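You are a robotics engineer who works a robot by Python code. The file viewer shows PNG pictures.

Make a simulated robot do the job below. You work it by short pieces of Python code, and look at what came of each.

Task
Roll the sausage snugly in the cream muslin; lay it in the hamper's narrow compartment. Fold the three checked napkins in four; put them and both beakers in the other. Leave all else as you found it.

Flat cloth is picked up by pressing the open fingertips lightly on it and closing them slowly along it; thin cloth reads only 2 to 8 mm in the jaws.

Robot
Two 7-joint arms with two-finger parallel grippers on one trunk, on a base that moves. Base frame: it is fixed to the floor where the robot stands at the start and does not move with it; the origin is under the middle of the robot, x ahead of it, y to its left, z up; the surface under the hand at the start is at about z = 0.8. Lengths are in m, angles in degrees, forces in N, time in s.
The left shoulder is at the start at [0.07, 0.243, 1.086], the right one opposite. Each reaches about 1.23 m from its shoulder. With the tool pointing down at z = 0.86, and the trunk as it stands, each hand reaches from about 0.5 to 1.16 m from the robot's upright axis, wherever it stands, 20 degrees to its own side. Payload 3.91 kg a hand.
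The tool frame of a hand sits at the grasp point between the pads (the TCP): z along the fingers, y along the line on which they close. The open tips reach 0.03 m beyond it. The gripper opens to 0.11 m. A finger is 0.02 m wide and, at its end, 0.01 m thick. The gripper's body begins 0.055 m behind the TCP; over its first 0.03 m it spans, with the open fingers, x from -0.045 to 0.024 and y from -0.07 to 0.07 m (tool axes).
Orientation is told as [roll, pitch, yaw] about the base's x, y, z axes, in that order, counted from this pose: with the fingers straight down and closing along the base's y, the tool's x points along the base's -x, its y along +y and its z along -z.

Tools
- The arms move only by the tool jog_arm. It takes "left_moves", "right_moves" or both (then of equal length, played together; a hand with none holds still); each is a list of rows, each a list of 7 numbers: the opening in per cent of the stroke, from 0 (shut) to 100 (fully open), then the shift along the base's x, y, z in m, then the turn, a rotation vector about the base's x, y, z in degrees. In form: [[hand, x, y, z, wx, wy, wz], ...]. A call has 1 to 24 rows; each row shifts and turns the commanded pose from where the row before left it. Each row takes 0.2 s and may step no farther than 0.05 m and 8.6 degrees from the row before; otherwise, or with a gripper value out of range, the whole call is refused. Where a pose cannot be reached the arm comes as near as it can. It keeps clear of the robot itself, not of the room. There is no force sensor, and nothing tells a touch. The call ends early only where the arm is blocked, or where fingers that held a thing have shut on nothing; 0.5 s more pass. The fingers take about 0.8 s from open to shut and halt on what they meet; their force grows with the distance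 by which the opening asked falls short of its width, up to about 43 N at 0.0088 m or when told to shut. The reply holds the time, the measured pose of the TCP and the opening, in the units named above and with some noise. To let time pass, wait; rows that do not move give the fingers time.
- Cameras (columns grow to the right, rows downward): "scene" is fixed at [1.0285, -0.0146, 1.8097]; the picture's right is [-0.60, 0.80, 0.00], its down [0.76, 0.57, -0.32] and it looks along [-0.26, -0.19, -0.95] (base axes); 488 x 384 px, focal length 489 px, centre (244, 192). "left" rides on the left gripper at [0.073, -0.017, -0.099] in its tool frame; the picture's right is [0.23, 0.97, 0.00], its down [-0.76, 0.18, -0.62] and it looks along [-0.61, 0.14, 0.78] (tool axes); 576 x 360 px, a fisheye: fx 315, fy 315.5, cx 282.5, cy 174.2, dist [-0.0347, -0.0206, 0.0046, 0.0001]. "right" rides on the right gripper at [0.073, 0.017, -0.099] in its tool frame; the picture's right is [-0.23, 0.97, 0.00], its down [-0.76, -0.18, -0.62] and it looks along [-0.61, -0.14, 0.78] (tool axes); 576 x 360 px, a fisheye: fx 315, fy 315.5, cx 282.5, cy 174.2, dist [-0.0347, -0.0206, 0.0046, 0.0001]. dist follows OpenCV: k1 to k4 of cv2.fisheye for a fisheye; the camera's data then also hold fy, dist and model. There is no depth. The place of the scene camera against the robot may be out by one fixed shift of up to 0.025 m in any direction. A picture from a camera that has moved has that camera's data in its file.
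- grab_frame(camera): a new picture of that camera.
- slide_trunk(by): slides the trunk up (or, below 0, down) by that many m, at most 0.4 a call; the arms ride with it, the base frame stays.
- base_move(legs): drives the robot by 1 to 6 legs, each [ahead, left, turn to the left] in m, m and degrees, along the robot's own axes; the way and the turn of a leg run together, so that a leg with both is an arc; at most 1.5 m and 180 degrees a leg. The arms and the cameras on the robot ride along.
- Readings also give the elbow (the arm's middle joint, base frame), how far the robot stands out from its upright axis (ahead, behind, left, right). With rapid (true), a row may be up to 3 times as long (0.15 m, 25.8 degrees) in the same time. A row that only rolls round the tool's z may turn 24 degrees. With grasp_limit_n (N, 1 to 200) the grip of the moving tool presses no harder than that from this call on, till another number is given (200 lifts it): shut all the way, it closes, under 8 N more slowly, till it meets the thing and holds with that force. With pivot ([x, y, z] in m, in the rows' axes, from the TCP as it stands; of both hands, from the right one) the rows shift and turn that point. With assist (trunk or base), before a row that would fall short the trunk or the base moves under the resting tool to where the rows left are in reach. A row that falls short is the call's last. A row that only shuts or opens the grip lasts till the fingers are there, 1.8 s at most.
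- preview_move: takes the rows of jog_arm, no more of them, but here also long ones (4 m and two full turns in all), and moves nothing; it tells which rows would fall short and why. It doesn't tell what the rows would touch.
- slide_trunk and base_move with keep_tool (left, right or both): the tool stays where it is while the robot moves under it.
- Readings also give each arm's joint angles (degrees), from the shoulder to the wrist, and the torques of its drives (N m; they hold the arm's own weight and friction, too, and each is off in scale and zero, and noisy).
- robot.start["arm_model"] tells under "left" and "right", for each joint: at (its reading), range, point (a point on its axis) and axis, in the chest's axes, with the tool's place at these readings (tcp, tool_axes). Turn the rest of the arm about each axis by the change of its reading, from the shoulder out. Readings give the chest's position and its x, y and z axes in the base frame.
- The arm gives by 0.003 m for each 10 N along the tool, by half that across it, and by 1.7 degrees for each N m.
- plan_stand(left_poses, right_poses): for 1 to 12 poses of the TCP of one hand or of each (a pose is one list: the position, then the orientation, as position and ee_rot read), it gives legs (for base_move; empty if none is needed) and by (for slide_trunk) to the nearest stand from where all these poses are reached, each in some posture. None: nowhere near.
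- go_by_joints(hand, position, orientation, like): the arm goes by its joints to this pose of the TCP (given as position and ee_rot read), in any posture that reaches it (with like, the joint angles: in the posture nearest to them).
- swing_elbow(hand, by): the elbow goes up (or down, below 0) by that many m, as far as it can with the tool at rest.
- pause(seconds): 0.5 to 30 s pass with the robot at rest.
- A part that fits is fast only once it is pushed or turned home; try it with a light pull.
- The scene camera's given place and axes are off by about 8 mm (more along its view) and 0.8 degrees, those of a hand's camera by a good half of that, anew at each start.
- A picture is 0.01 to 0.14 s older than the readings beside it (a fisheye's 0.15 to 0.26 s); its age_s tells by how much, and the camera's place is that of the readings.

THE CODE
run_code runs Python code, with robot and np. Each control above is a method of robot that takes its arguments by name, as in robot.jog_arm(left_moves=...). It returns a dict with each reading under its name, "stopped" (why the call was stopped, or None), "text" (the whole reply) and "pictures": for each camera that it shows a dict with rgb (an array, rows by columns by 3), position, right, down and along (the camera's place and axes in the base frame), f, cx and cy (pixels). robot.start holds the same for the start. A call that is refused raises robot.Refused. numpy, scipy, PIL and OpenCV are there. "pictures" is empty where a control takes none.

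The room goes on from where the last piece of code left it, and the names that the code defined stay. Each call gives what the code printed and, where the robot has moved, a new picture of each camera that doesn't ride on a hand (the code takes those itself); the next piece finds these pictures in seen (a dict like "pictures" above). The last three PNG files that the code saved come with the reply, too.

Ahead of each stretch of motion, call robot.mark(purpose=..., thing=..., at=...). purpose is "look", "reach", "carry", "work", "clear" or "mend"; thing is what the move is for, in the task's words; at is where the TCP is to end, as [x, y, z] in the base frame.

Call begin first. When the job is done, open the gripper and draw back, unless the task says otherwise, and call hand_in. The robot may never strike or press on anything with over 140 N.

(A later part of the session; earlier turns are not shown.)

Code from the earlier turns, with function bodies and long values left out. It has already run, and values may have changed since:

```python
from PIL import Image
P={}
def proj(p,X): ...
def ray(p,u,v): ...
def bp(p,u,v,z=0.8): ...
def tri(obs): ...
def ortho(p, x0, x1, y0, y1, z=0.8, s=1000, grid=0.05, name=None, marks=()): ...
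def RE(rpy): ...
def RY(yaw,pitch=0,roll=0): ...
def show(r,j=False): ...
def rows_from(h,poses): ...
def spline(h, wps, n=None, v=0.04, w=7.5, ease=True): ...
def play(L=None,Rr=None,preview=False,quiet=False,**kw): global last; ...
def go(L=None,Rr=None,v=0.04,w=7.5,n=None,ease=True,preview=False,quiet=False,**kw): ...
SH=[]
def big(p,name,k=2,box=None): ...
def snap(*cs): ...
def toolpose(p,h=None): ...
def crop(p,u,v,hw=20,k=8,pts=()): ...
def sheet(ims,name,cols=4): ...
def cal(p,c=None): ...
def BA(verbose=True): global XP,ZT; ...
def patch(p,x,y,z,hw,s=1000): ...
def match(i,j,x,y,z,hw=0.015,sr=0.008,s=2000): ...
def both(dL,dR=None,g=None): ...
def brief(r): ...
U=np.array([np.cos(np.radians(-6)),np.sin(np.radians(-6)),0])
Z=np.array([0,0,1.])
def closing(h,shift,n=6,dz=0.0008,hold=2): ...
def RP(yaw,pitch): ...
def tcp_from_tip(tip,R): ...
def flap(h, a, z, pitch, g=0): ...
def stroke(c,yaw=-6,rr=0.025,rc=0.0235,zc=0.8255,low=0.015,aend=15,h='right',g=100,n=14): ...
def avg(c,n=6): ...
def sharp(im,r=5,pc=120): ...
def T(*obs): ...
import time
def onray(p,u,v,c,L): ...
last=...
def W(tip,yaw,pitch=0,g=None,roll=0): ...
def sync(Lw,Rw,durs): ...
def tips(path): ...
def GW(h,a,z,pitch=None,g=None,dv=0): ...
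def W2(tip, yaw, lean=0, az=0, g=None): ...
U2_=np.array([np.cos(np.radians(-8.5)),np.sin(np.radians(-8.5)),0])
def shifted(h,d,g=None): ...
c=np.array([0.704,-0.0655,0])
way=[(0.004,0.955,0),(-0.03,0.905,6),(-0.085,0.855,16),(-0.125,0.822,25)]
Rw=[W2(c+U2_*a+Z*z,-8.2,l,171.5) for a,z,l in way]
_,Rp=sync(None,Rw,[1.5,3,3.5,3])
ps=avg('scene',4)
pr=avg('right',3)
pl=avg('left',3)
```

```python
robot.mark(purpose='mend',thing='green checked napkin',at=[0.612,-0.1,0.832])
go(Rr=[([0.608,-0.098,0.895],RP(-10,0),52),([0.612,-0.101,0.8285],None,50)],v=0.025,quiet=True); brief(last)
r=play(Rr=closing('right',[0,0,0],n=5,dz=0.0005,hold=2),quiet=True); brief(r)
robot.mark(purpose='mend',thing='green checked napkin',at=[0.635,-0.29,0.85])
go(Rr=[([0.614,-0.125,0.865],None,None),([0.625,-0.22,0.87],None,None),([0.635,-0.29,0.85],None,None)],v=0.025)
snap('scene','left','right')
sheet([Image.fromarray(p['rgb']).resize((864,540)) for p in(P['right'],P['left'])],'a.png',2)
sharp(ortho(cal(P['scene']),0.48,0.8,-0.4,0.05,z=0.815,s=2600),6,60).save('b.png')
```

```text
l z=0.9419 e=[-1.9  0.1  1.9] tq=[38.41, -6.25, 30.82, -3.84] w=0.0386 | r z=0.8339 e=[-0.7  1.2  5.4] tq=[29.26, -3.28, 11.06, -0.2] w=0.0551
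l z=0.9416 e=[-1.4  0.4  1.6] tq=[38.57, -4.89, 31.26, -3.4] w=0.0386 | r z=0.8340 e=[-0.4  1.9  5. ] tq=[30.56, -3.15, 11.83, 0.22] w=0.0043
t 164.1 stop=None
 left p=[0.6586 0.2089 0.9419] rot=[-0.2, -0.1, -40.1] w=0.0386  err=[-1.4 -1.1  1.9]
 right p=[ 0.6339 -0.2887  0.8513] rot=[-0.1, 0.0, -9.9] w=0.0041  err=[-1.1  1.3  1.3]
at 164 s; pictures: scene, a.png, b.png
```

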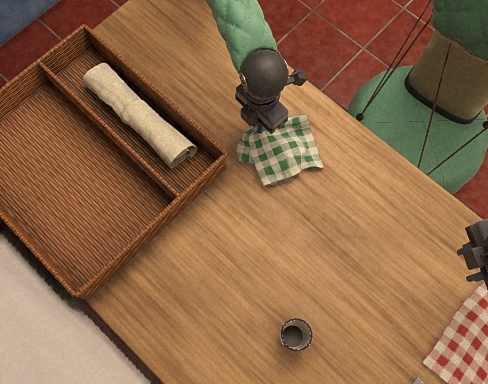

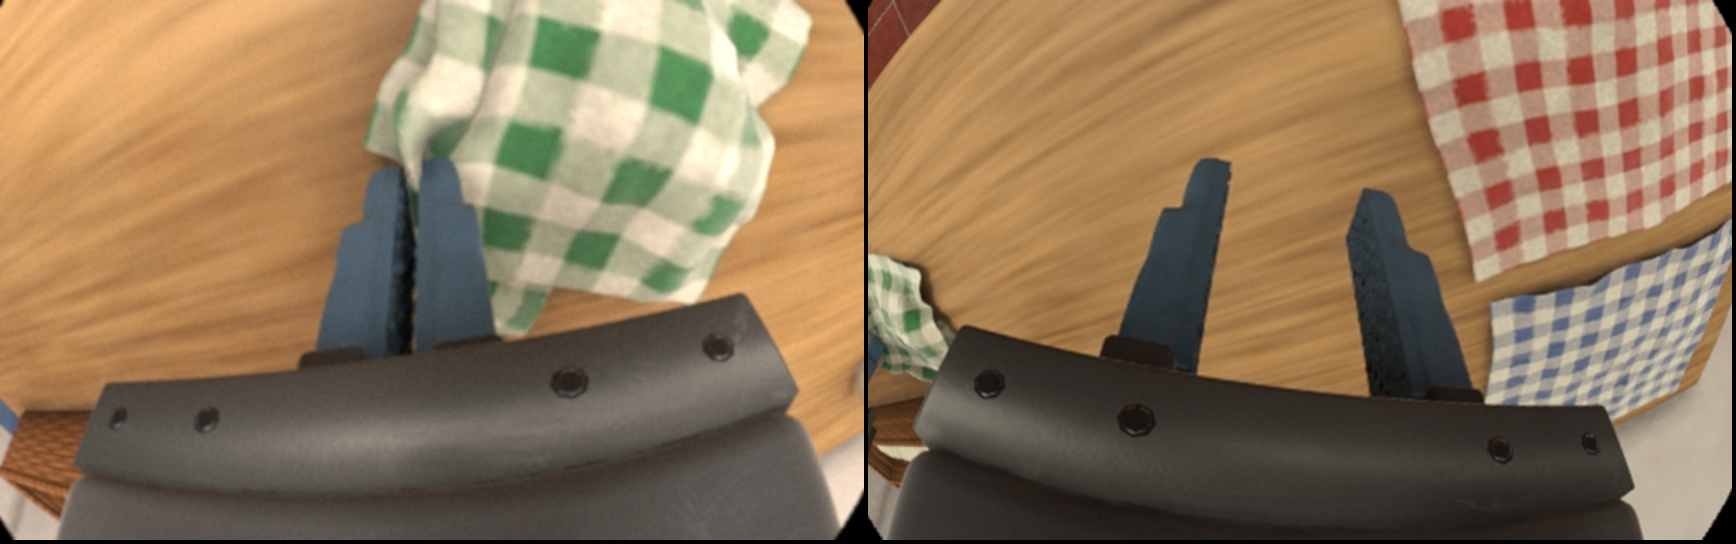

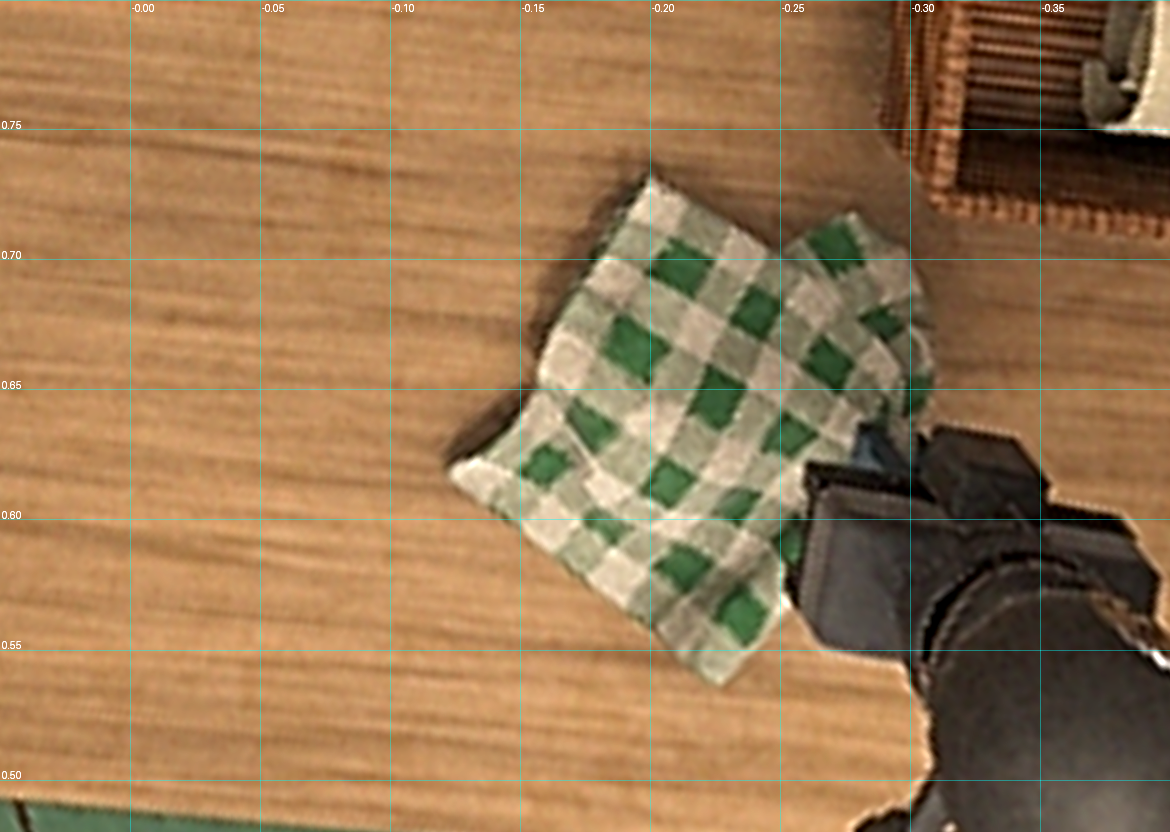

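```python
robot.mark(purpose='mend',thing='green checked napkin',at=[0.66,-0.178,0.88])
play(Rr=[shifted('right',[0,0,0],28)],quiet=True)
Rw=[shifted('right',[0,-0.01,0.05],36),(np.array([0.61,-0.40,0.93]),RP(0,0),45),(np.array([0.60,-0.42,0.94]),RP(10,0),45)]
Lw=[(np.array([0.66,0.15,0.94]),RP(-55,0),38),(np.array([0.67,-0.05,0.925]),RP(-100,0),42),(np.array([0.662,-0.176,0.885]),RP(-123,0),42)]
Lp,Rp=sync(Lw,Rw,[2.5,6,4.5]); play(Lp,Rp,preview=True); play(Lp,Rp)
snap('scene','left','right')
big(P['left'],'a.png',2)
sheet([sharp(ortho(cal(P[c]),0.5,0.78,-0.38,-0.08,z=0.815,s=2800),6,60) for c in('scene','left')],'b.png')
```

```text
every row is in reach
t 168.8 stop=None
 left p=[ 0.6607 -0.1755  0.8866] rot=[-0.1, -0.1, -123.0] w=0.0445  err=[-1.3  0.5  1.6]
 right p=[ 0.5989 -0.419   0.9414] rot=[-0.2, -0.1, 9.8] w=0.0500  err=[-1.1  1.   1.4]
at 169 s; pictures: scene, a.png, b.png
```

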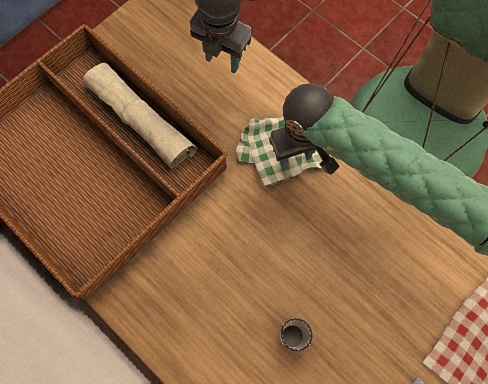

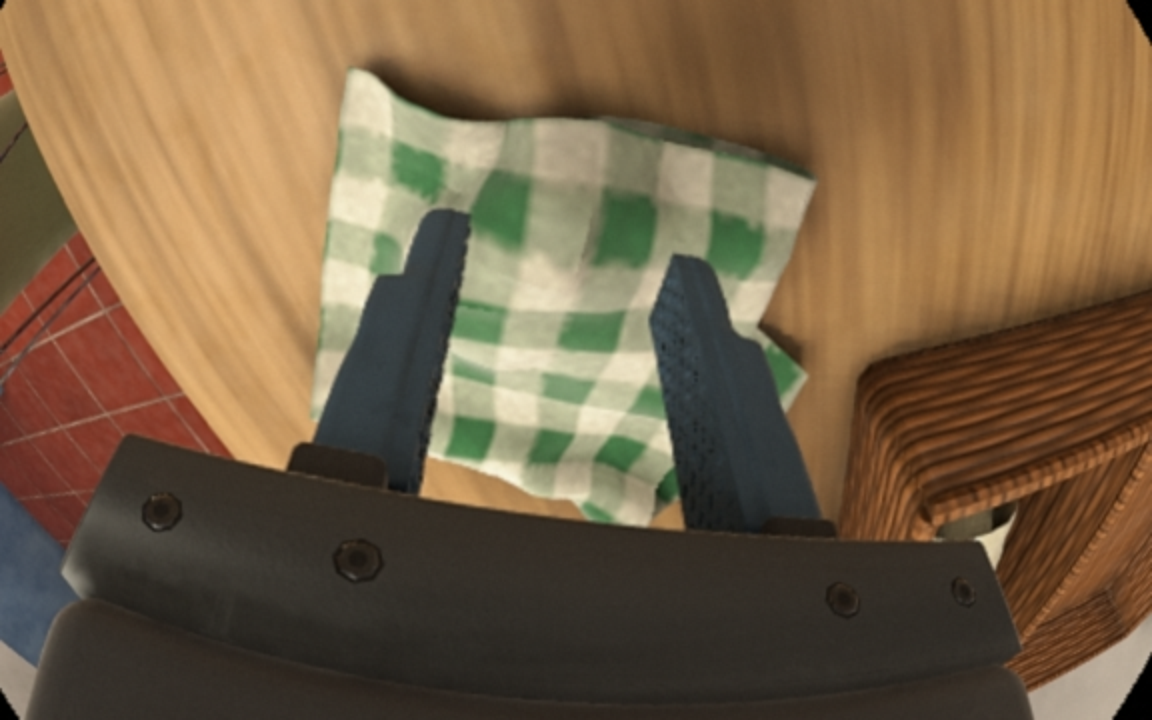

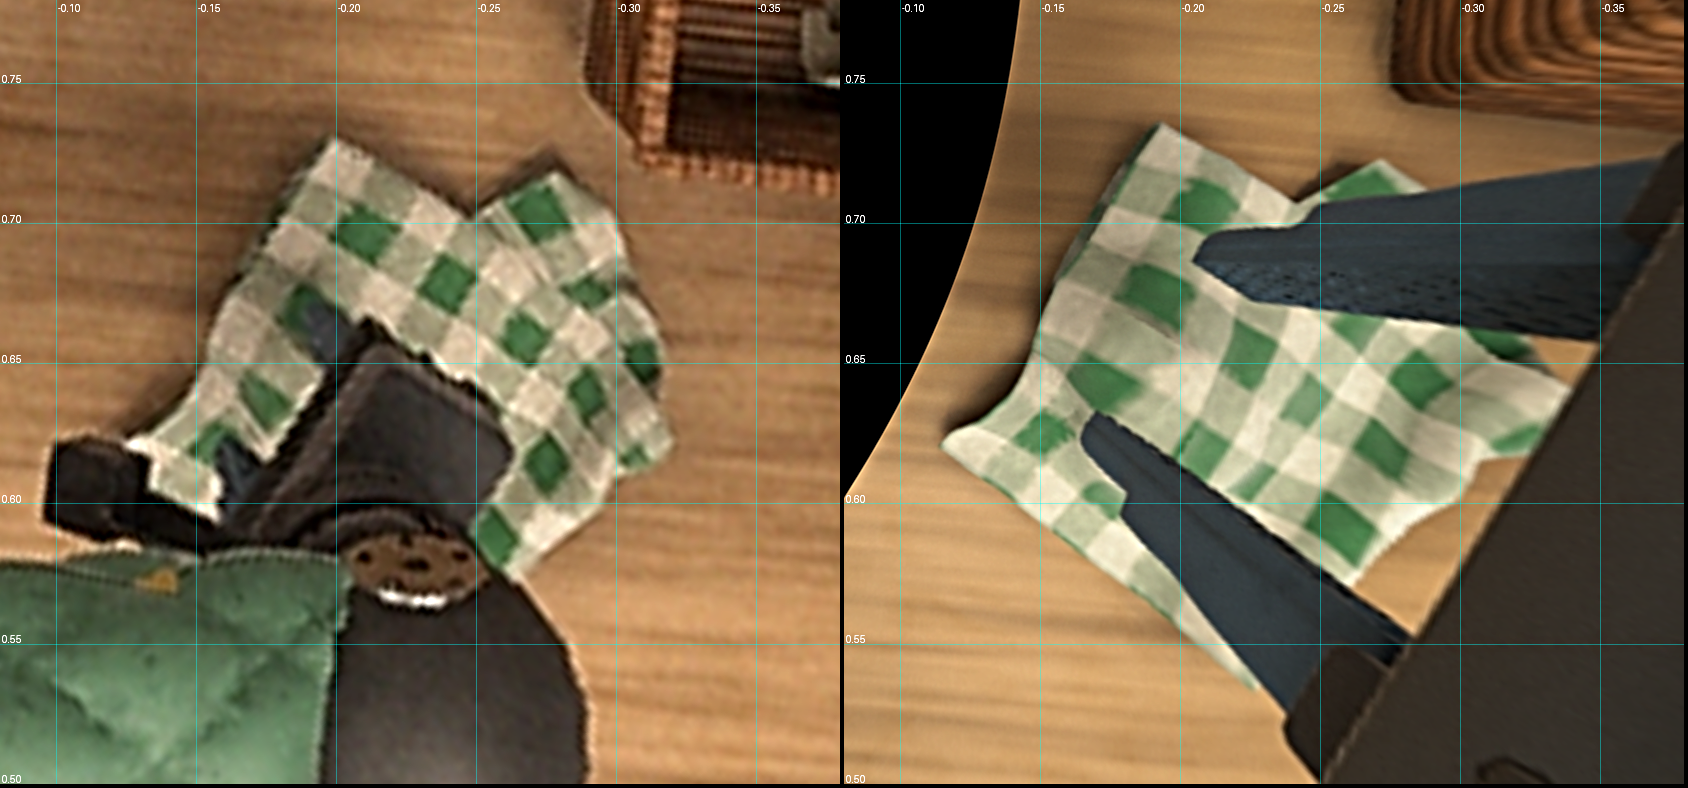

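```python
print([(p['id'],p['cam']) for p in SH[-7:]])
pl=[p for p in SH[-6:] if p['cam']=='left']
pr=avg('right',3); p2=avg('left',3)
sheet([sharp(crop(pl[0],35,210,hw=50,k=8),7,60).point(lambda v:min(255,v*1.5)),sharp(crop(pr,500,110,hw=80,k=5),7,60)],'a.png')
sharp(Image.fromarray(p2['rgb']).crop((160,20,420,120)).resize((1560,600),Image.BICUBIC),7,60).point(lambda v:min(255,v*1.4)).save('b.png')
ps=avg('scene',4); sharp(crop(ps,275,160,hw=42,k=12),8,60).point(lambda v:min(255,v*1.4)).save('c.png')
```

```text
[(143, 'left'), (144, 'scene'), (145, 'left'), (146, 'right'), (147, 'scene'), (148, 'left'), (149, 'right')]
at 169 s; pictures: a.png, b.png, c.png
```

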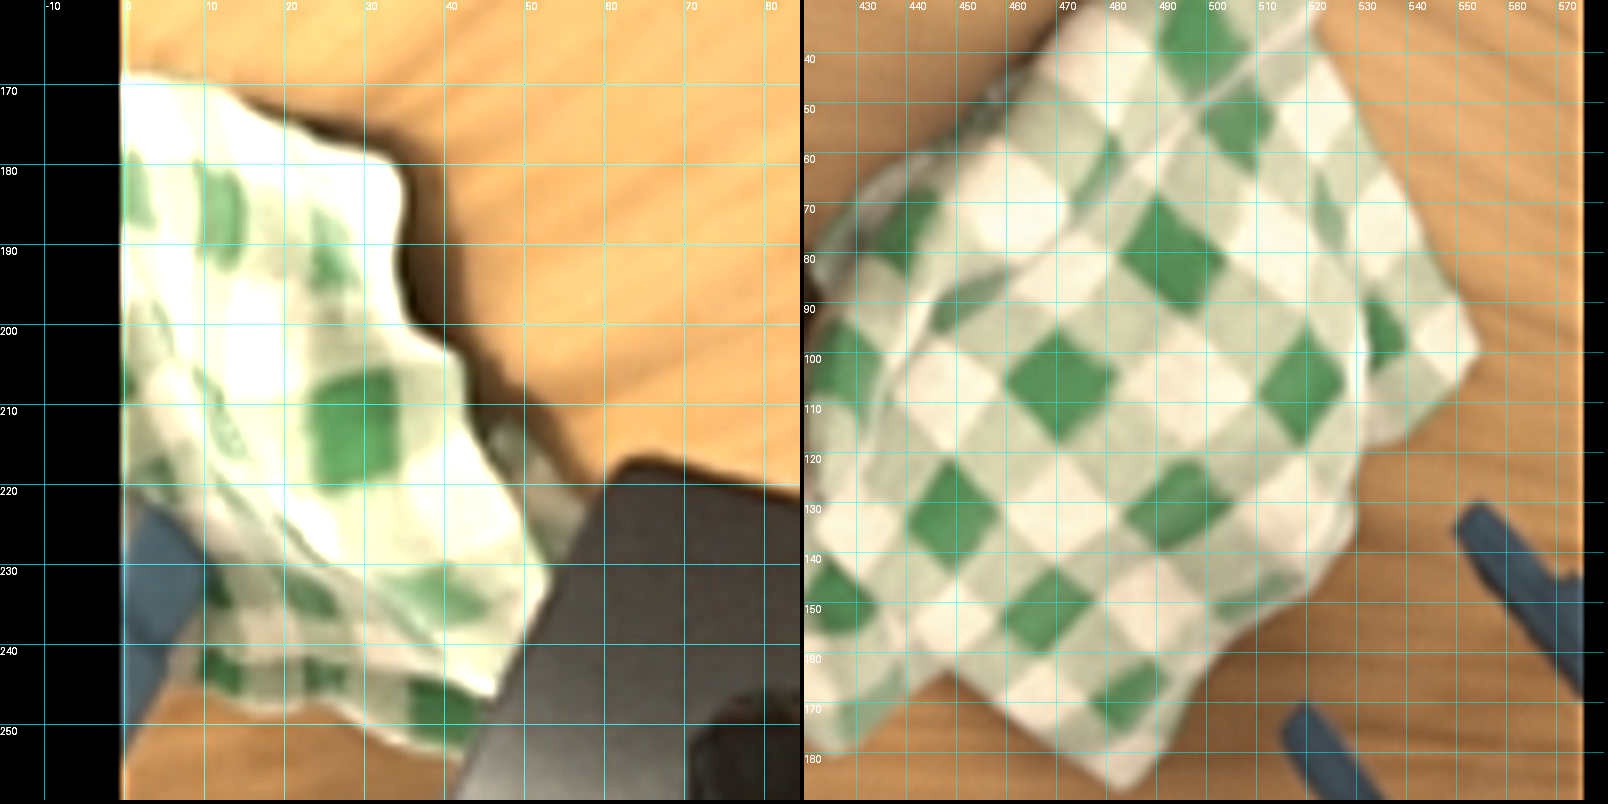

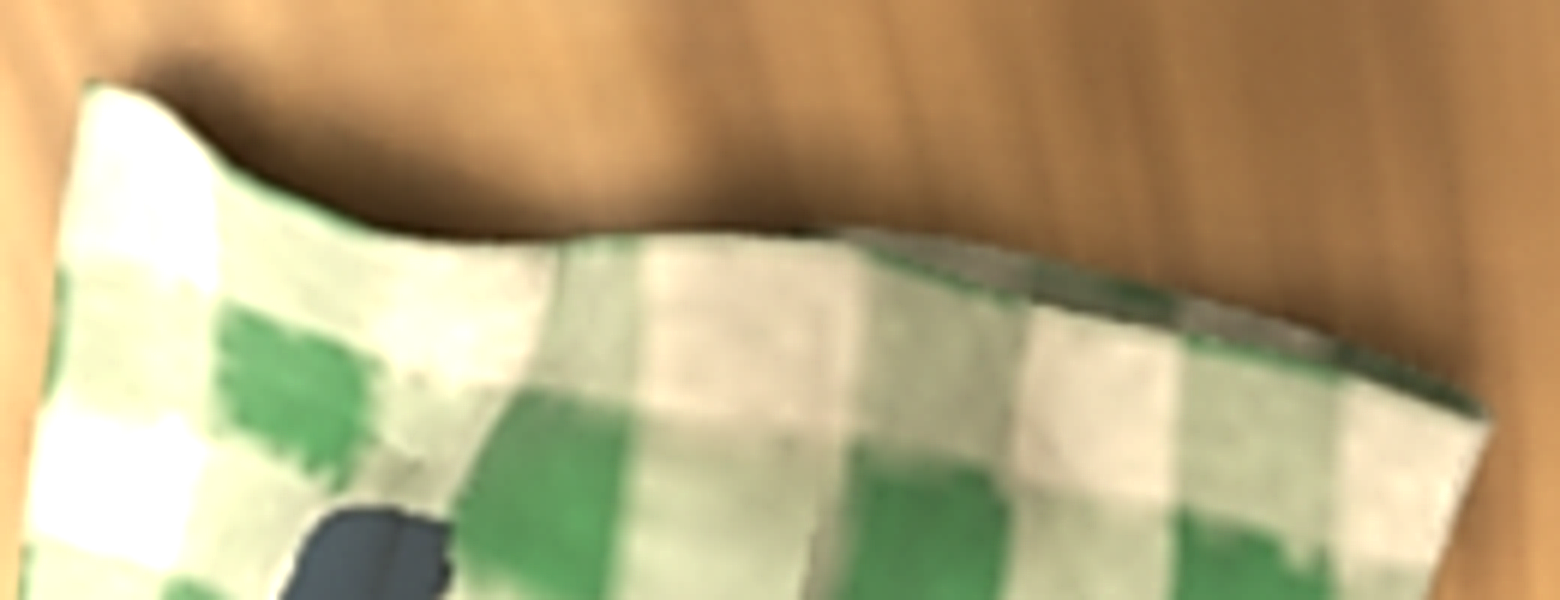

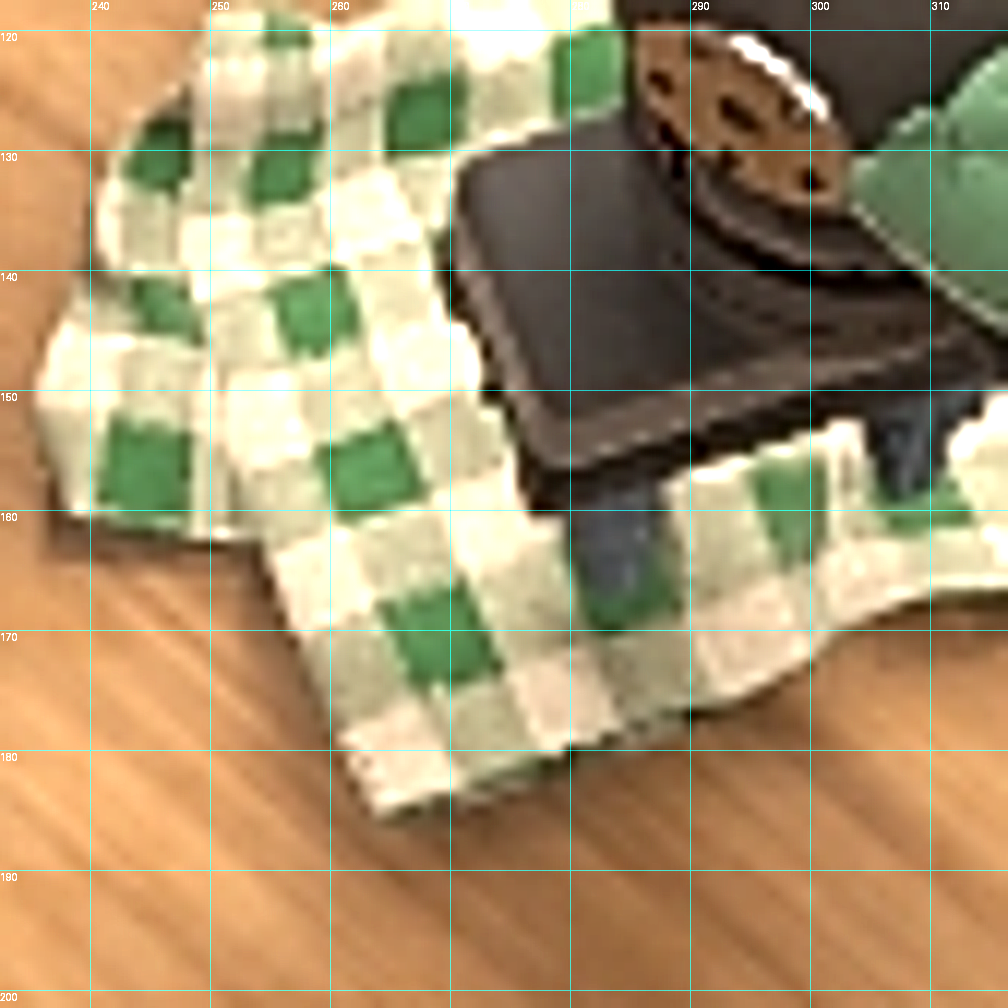

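```python
robot.mark(purpose='mend',thing='green checked napkin',at=[0.716,-0.2,0.832])
go(L=[([0.716,-0.2,0.865],RP(-123,0),34),([0.717,-0.2005,0.8285],None,34)],v=0.025,quiet=True); brief(last)
r=play(L=closing('left',[0,0,0],n=5,dz=0.0003,hold=2),quiet=True); brief(r)
robot.mark(purpose='mend',thing='green checked napkin',at=[0.75,0.09,0.86])
go(L=[([0.725,-0.17,0.875],RP(-120,0),None),([0.745,-0.03,0.885],RP(-104,0),None),([0.745,0.10,0.86],RP(-96,0),None)],v=0.028)
snap('scene','left','right')
sheet([Image.fromarray(p['rgb']).resize((864,540)) for p in(P['right'],P['left'])],'a.png',2)
sheet([sharp(ortho(cal(P[c]),0.53,0.85,-0.27,0.13,z=0.815,s=2300),6,60) for c in('scene','left')],'b.png')
```

```text
l z=0.8316 e=[-2.1  0.7  3.1] tq=[49.71, -3.24, 29.92, -1.45] w=0.0376 | r z=0.9415 e=[-1.3  1.6  1.5] tq=[20.92, -14.13, 17.09, -2.39] w=0.0500
l z=0.8316 e=[-1.4  0.4  2.8] tq=[50.1, -3.18, 29.67, -2.21] w=0.0022 | r z=0.9412 e=[-0.9  1.7  1.2] tq=[21.57, -13.17, 17.23, -2.03] w=0.0500
t 175.5 stop=None
 left p=[0.743  0.1006 0.8613] rot=[-0.3, -0.1, -96.3] w=0.0022  err=[-2.   0.6  1.3]
 right p=[ 0.5991 -0.4184  0.9413] rot=[-0.2, -0.1, 9.8] w=0.0500  err=[-0.9  1.6  1.3]
at 176 s; pictures: scene, a.png, b.png
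```

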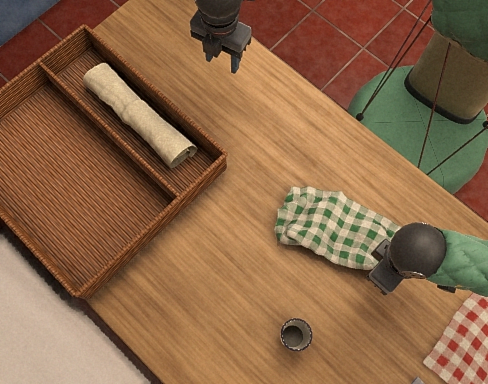

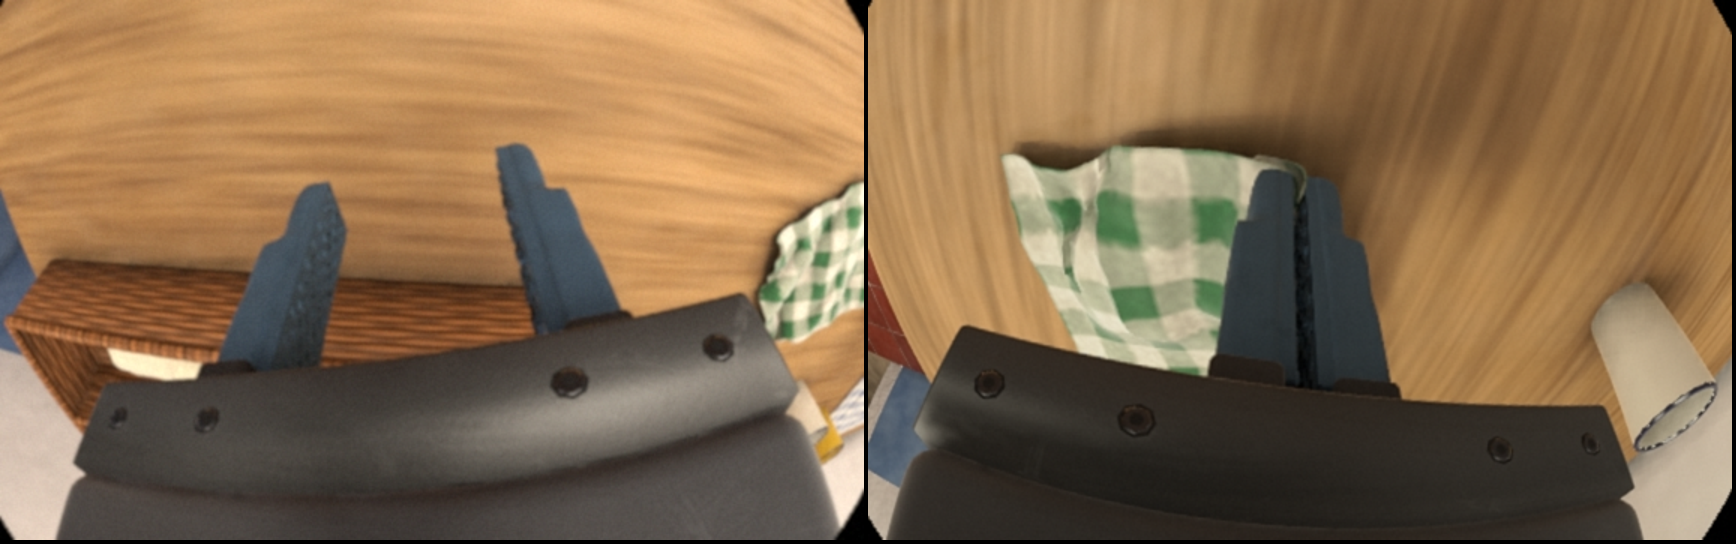

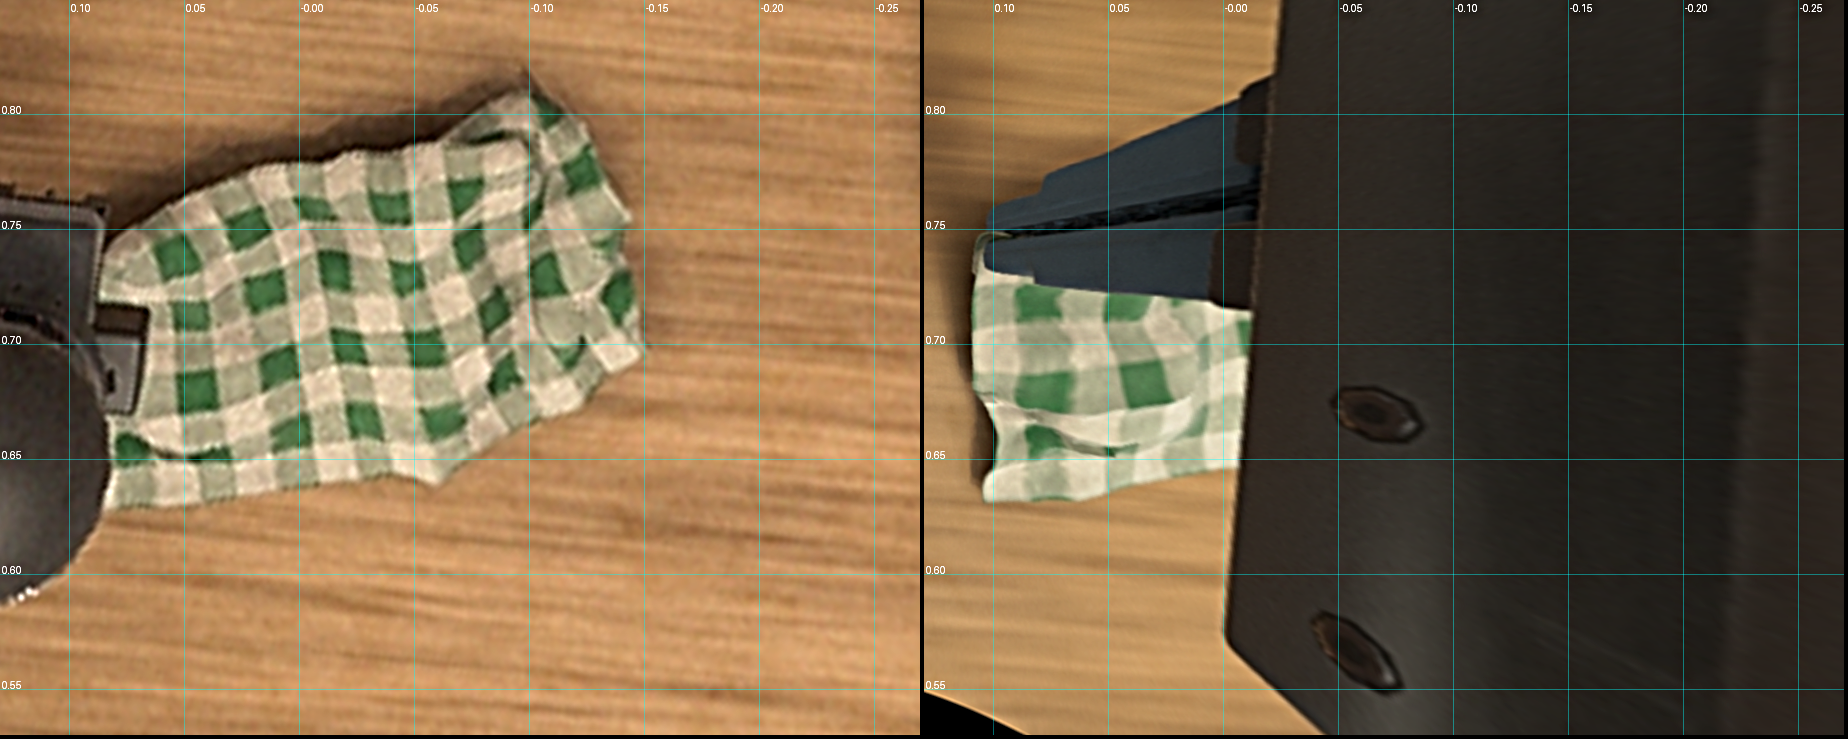

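```python
robot.mark(purpose='mend',thing='green checked napkin',at=[0.8,-0.105,0.875])
go(Rr=[([0.70,-0.25,0.945],RP(-20,0),40),([0.80,-0.105,0.885],RP(-53,0),32)],v=0.04)
pr=avg('right',3)
big(pr,'a.png',2)
sharp(ortho(cal(pr),0.72,0.85,-0.17,-0.03,z=0.812,s=5000,grid=0.01),6,60).save('b.png'); print(pr['id'])
```

```text
t 178.7 stop=None
 left p=[0.7437 0.1018 0.8612] rot=[-0.4, -0.1, -96.3] w=0.0022  err=[-1.3  1.8  1.2]
 right p=[ 0.7998 -0.1028  0.8864] rot=[-0.3, 0.0, -53.0] w=0.0360  err=[-0.2  2.2  1.4]
156
at 179 s; pictures: scene, a.png, b.png
```

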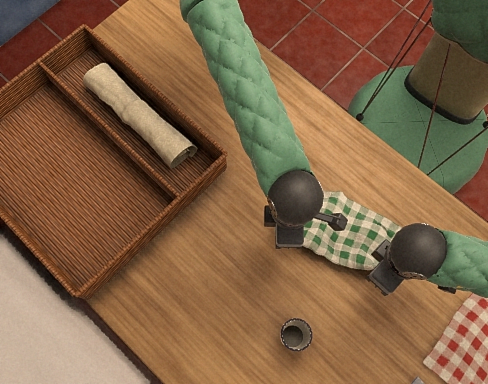

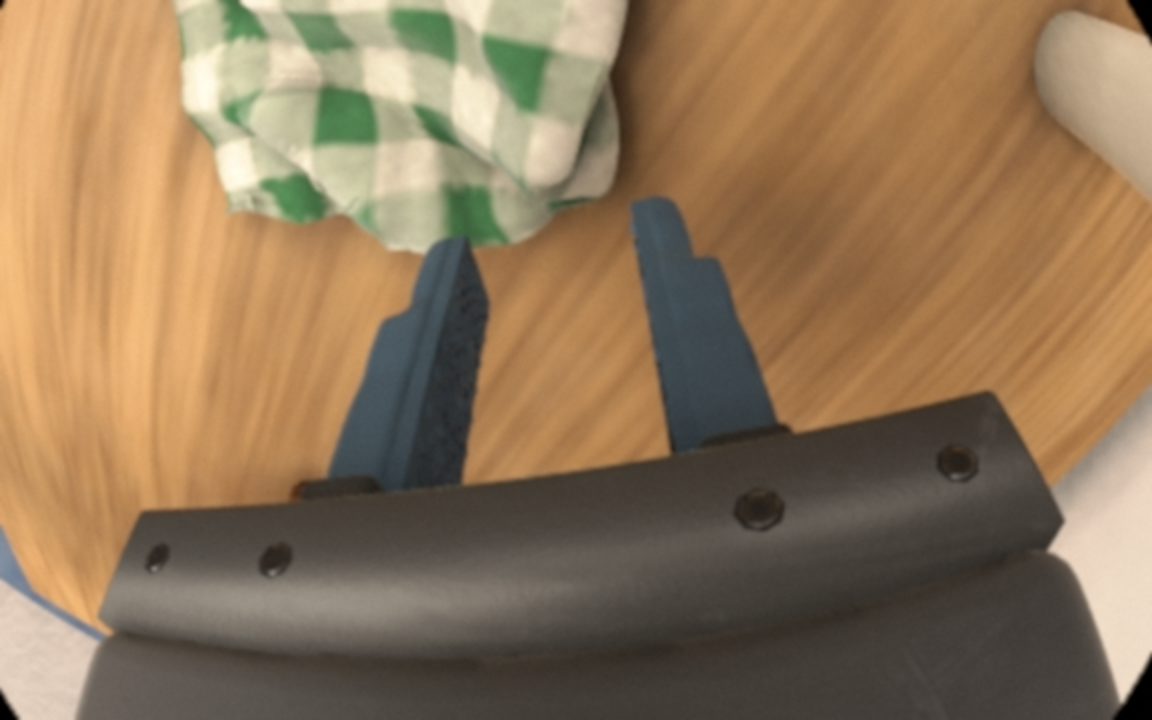

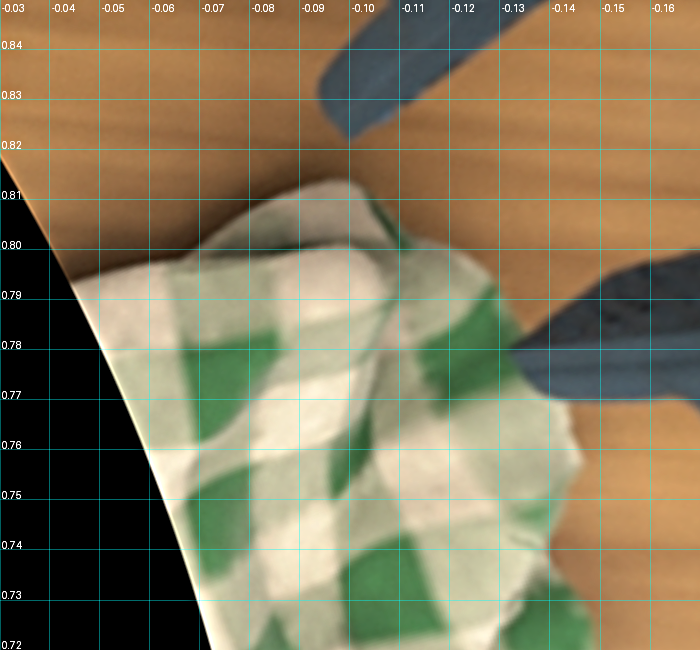

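```python
robot.mark(purpose='mend',thing='green checked napkin',at=[0.802,-0.108,0.832])
go(Rr=[([0.8025,-0.1105,0.8283],None,33)],v=0.022,quiet=True); brief(last)
r=play(Rr=closing('right',[0,0,0],n=5,dz=0.0003,hold=2),quiet=True); brief(r)
Lw=[W([0.745,0.095,0.87],-96),W([0.72,0.06,0.965],-96)]
Rw=[W([0.785,-0.12,0.865],-62),W([0.697,-0.168,0.965],-92)]
Lp,Rp=sync(Lw,Rw,[3,6]); print(np.linalg.norm(tips(Lp)-tips(Rp),axis=1))
robot.mark(purpose='mend',thing='green checked napkin',at=list(Rw[-1][0]))
play(Lp,Rp); time.sleep(0.5)
snap('scene','left','right')
sheet([Image.fromarray(p['rgb']).resize((864,540)) for p in(P['left'],P['right'])],'a.png',2)
big(P['scene'],'b.png',5,(230,90,450,290))
```

```text
l z=0.8614 e=[-1.5  1.6  1.4] tq=[48.17, -4.16, 33.24, -2.53] w=0.0022 | r z=0.8310 e=[-0.9  2.1  2.7] tq=[43.31, -2.2, 17.55, -2.98] w=0.0360
l z=0.8613 e=[-1.4  1.6  1.3] tq=[47.7, -3.04, 33.09, -2.37] w=0.0022 | r z=0.8312 e=[-1.   1.7  2.6] tq=[42.99, -2.92, 16.48, -2.52] w=0.0087
[0.2198 0.219  0.2187 0.219  0.2198 0.2209 0.2227 0.2251 0.2276 0.2292]
t 184.7 stop=None
 left p=[0.7192 0.0609 0.9963] rot=[-0.4, -0.1, -96.3] w=0.0022  err=[-0.8  0.9  1.3]
 right p=[ 0.6966 -0.1666  0.9961] rot=[0.1, -0.1, -92.0] w=0.0082  err=[-0.4  1.4  1.1]
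at 186 s; pictures: scene, a.png, b.png
```

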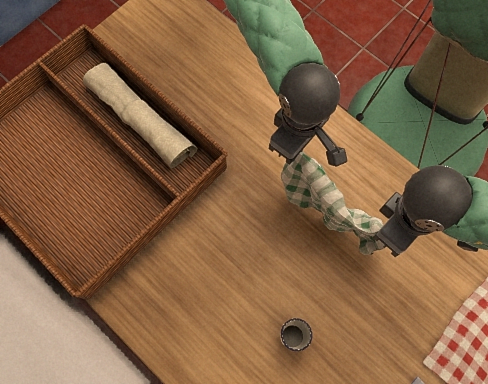

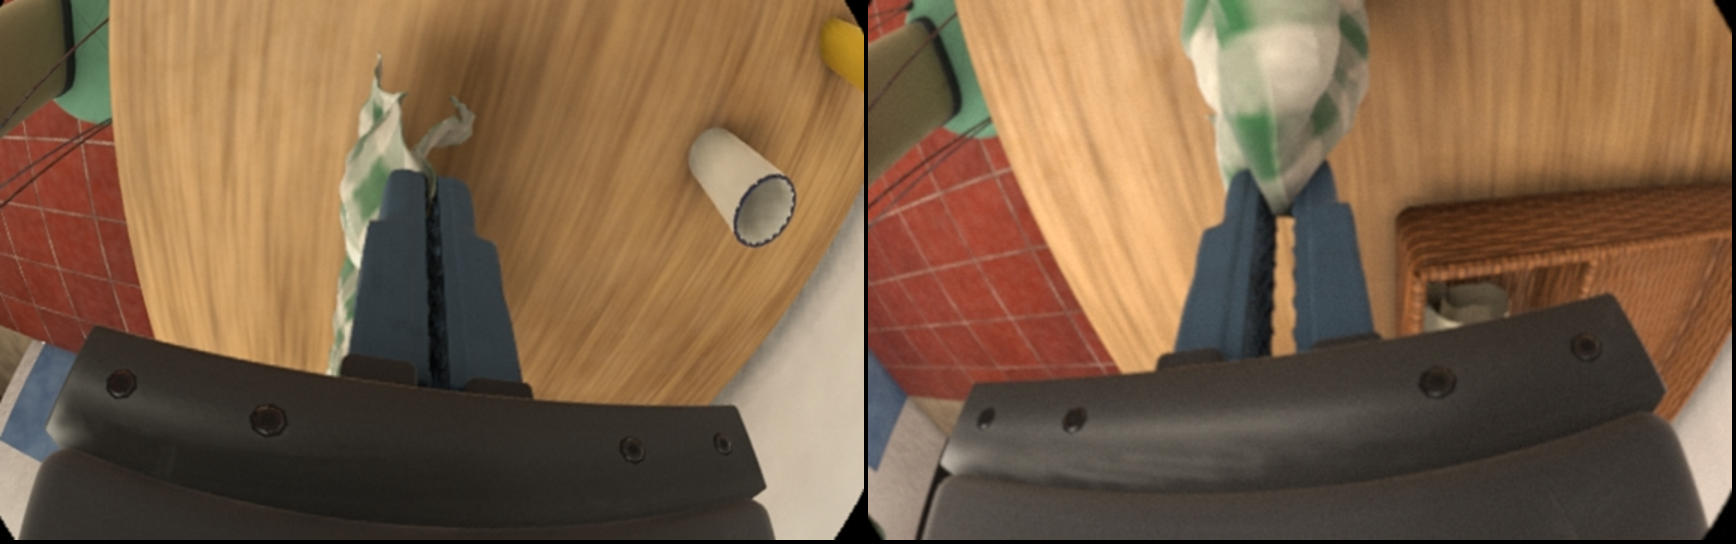

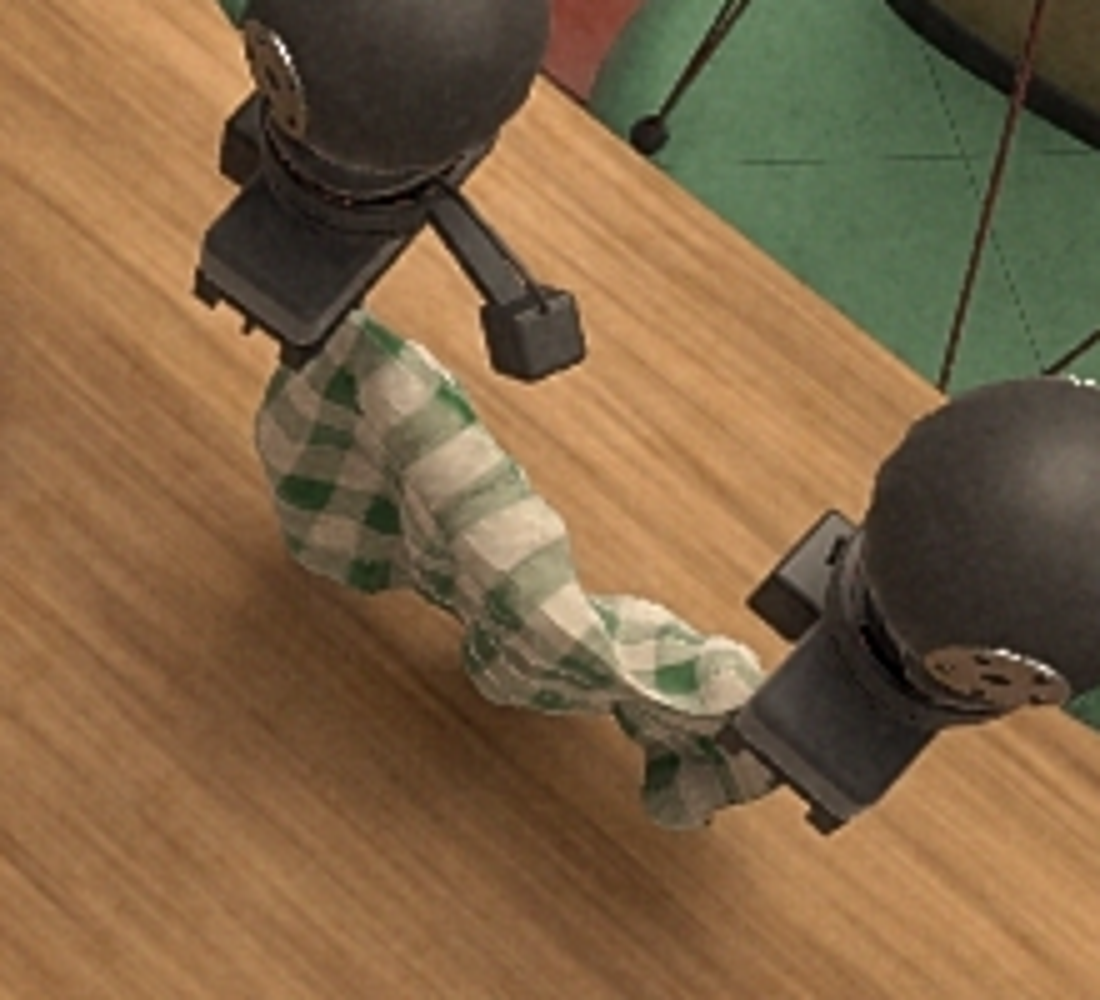

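```python
Lw=[W([0.80,0.066,0.96],-96)];Rw=[W([0.773,-0.188,0.96],-96)]
robot.mark(purpose='mend',thing='green checked napkin',at=list(Rw[-1][0]))
play(*sync(Lw,Rw,[6])); time.sleep(0.8)
snap('scene','left','right')
sheet([Image.fromarray(p['rgb']).resize((864,540)) for p in(P['left'],P['right'])],'a.png',2)
big(P['scene'],'b.png',5,(210,110,430,310))
```

```text
t 188.4 stop=None
 left p=[0.7987 0.0667 0.9911] rot=[-0.3, -0.1, -96.3] w=0.0022  err=[-1.3  0.7  1.1]
 right p=[ 0.7722 -0.1862  0.9915] rot=[-0.3, -0.1, -95.7] w=0.0080  err=[-0.8  1.8  1.5]
at 188 s; pictures: scene, a.png, b.png
```

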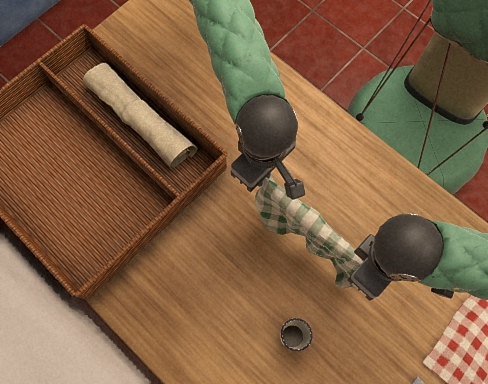

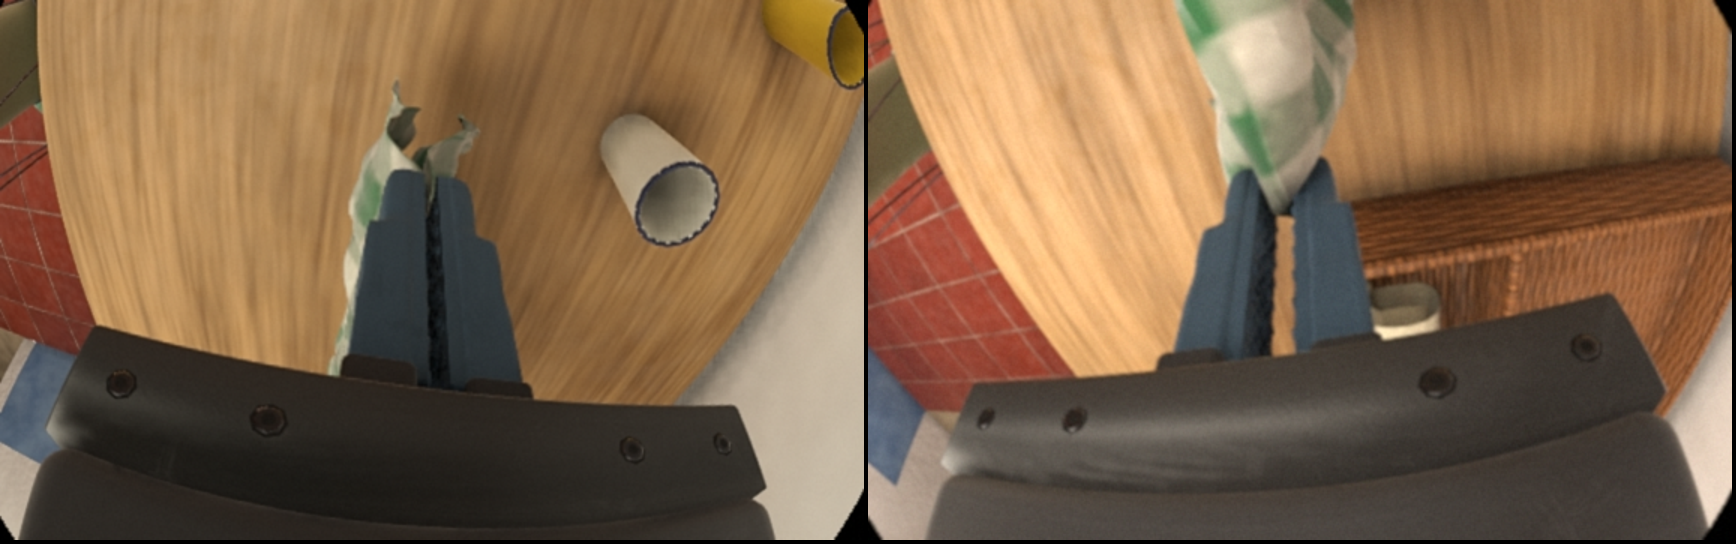

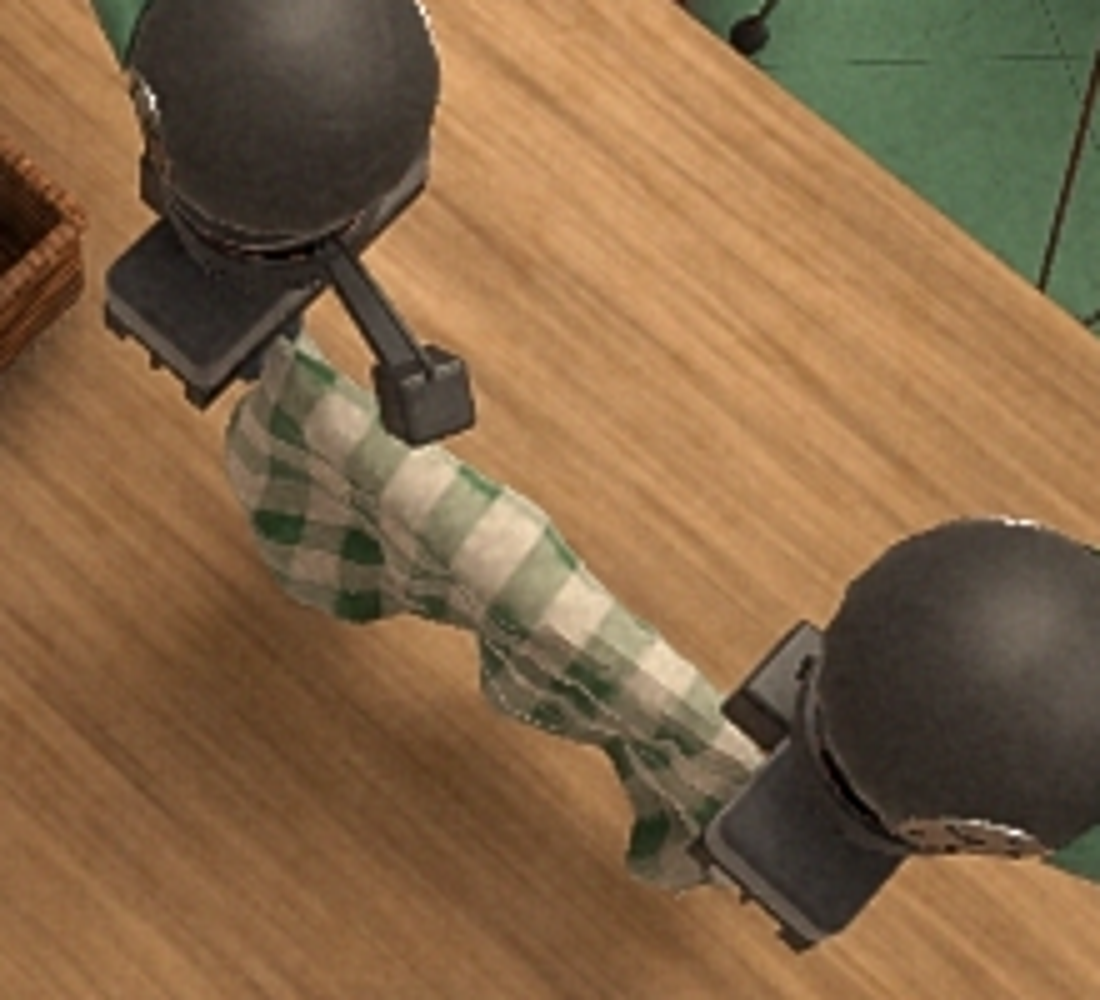

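```python
gl=np.array([0.80,0.069,0]);gr=np.array([0.773,-0.19,0])
way=[(-0.012,0.935,2),(-0.06,0.895,8),(-0.13,0.85,18),(-0.20,0.822,25)]
Lp,Rp=sync([W2(gl+U*a+Z*z,-96,l,174) for a,z,l in way],[W2(gr+U*a+Z*z,-96,l,174) for a,z,l in way],[1.3,3,3.7,3.5])
play(Lp,Rp,preview=True)
robot.mark(purpose='mend',thing='green checked napkin',at=list(Rp[-1][0]))
play(Lp,Rp)
snap('scene','left','right')
sheet([Image.fromarray(p['rgb']).resize((864,540)) for p in(P['left'],P['right'])],'a.png',2)
sharp(ortho(cal(P['scene']),0.52,0.82,-0.25,0.17,z=0.812,s=2800),6,60).save('b.png')
```

```text
every row is in reach
t 191.5 stop=None
 left p=[0.5873 0.0914 0.8509] rot=[24.9, 0.0, -96.0] w=0.0022  err=[-1.2  0.2  1.7]
 right p=[ 0.5603 -0.1655  0.8513] rot=[24.8, -0.3, -96.2] w=0.0082  err=[-1.2  2.3  2.1]
at 192 s; pictures: scene, a.png, b.png
```

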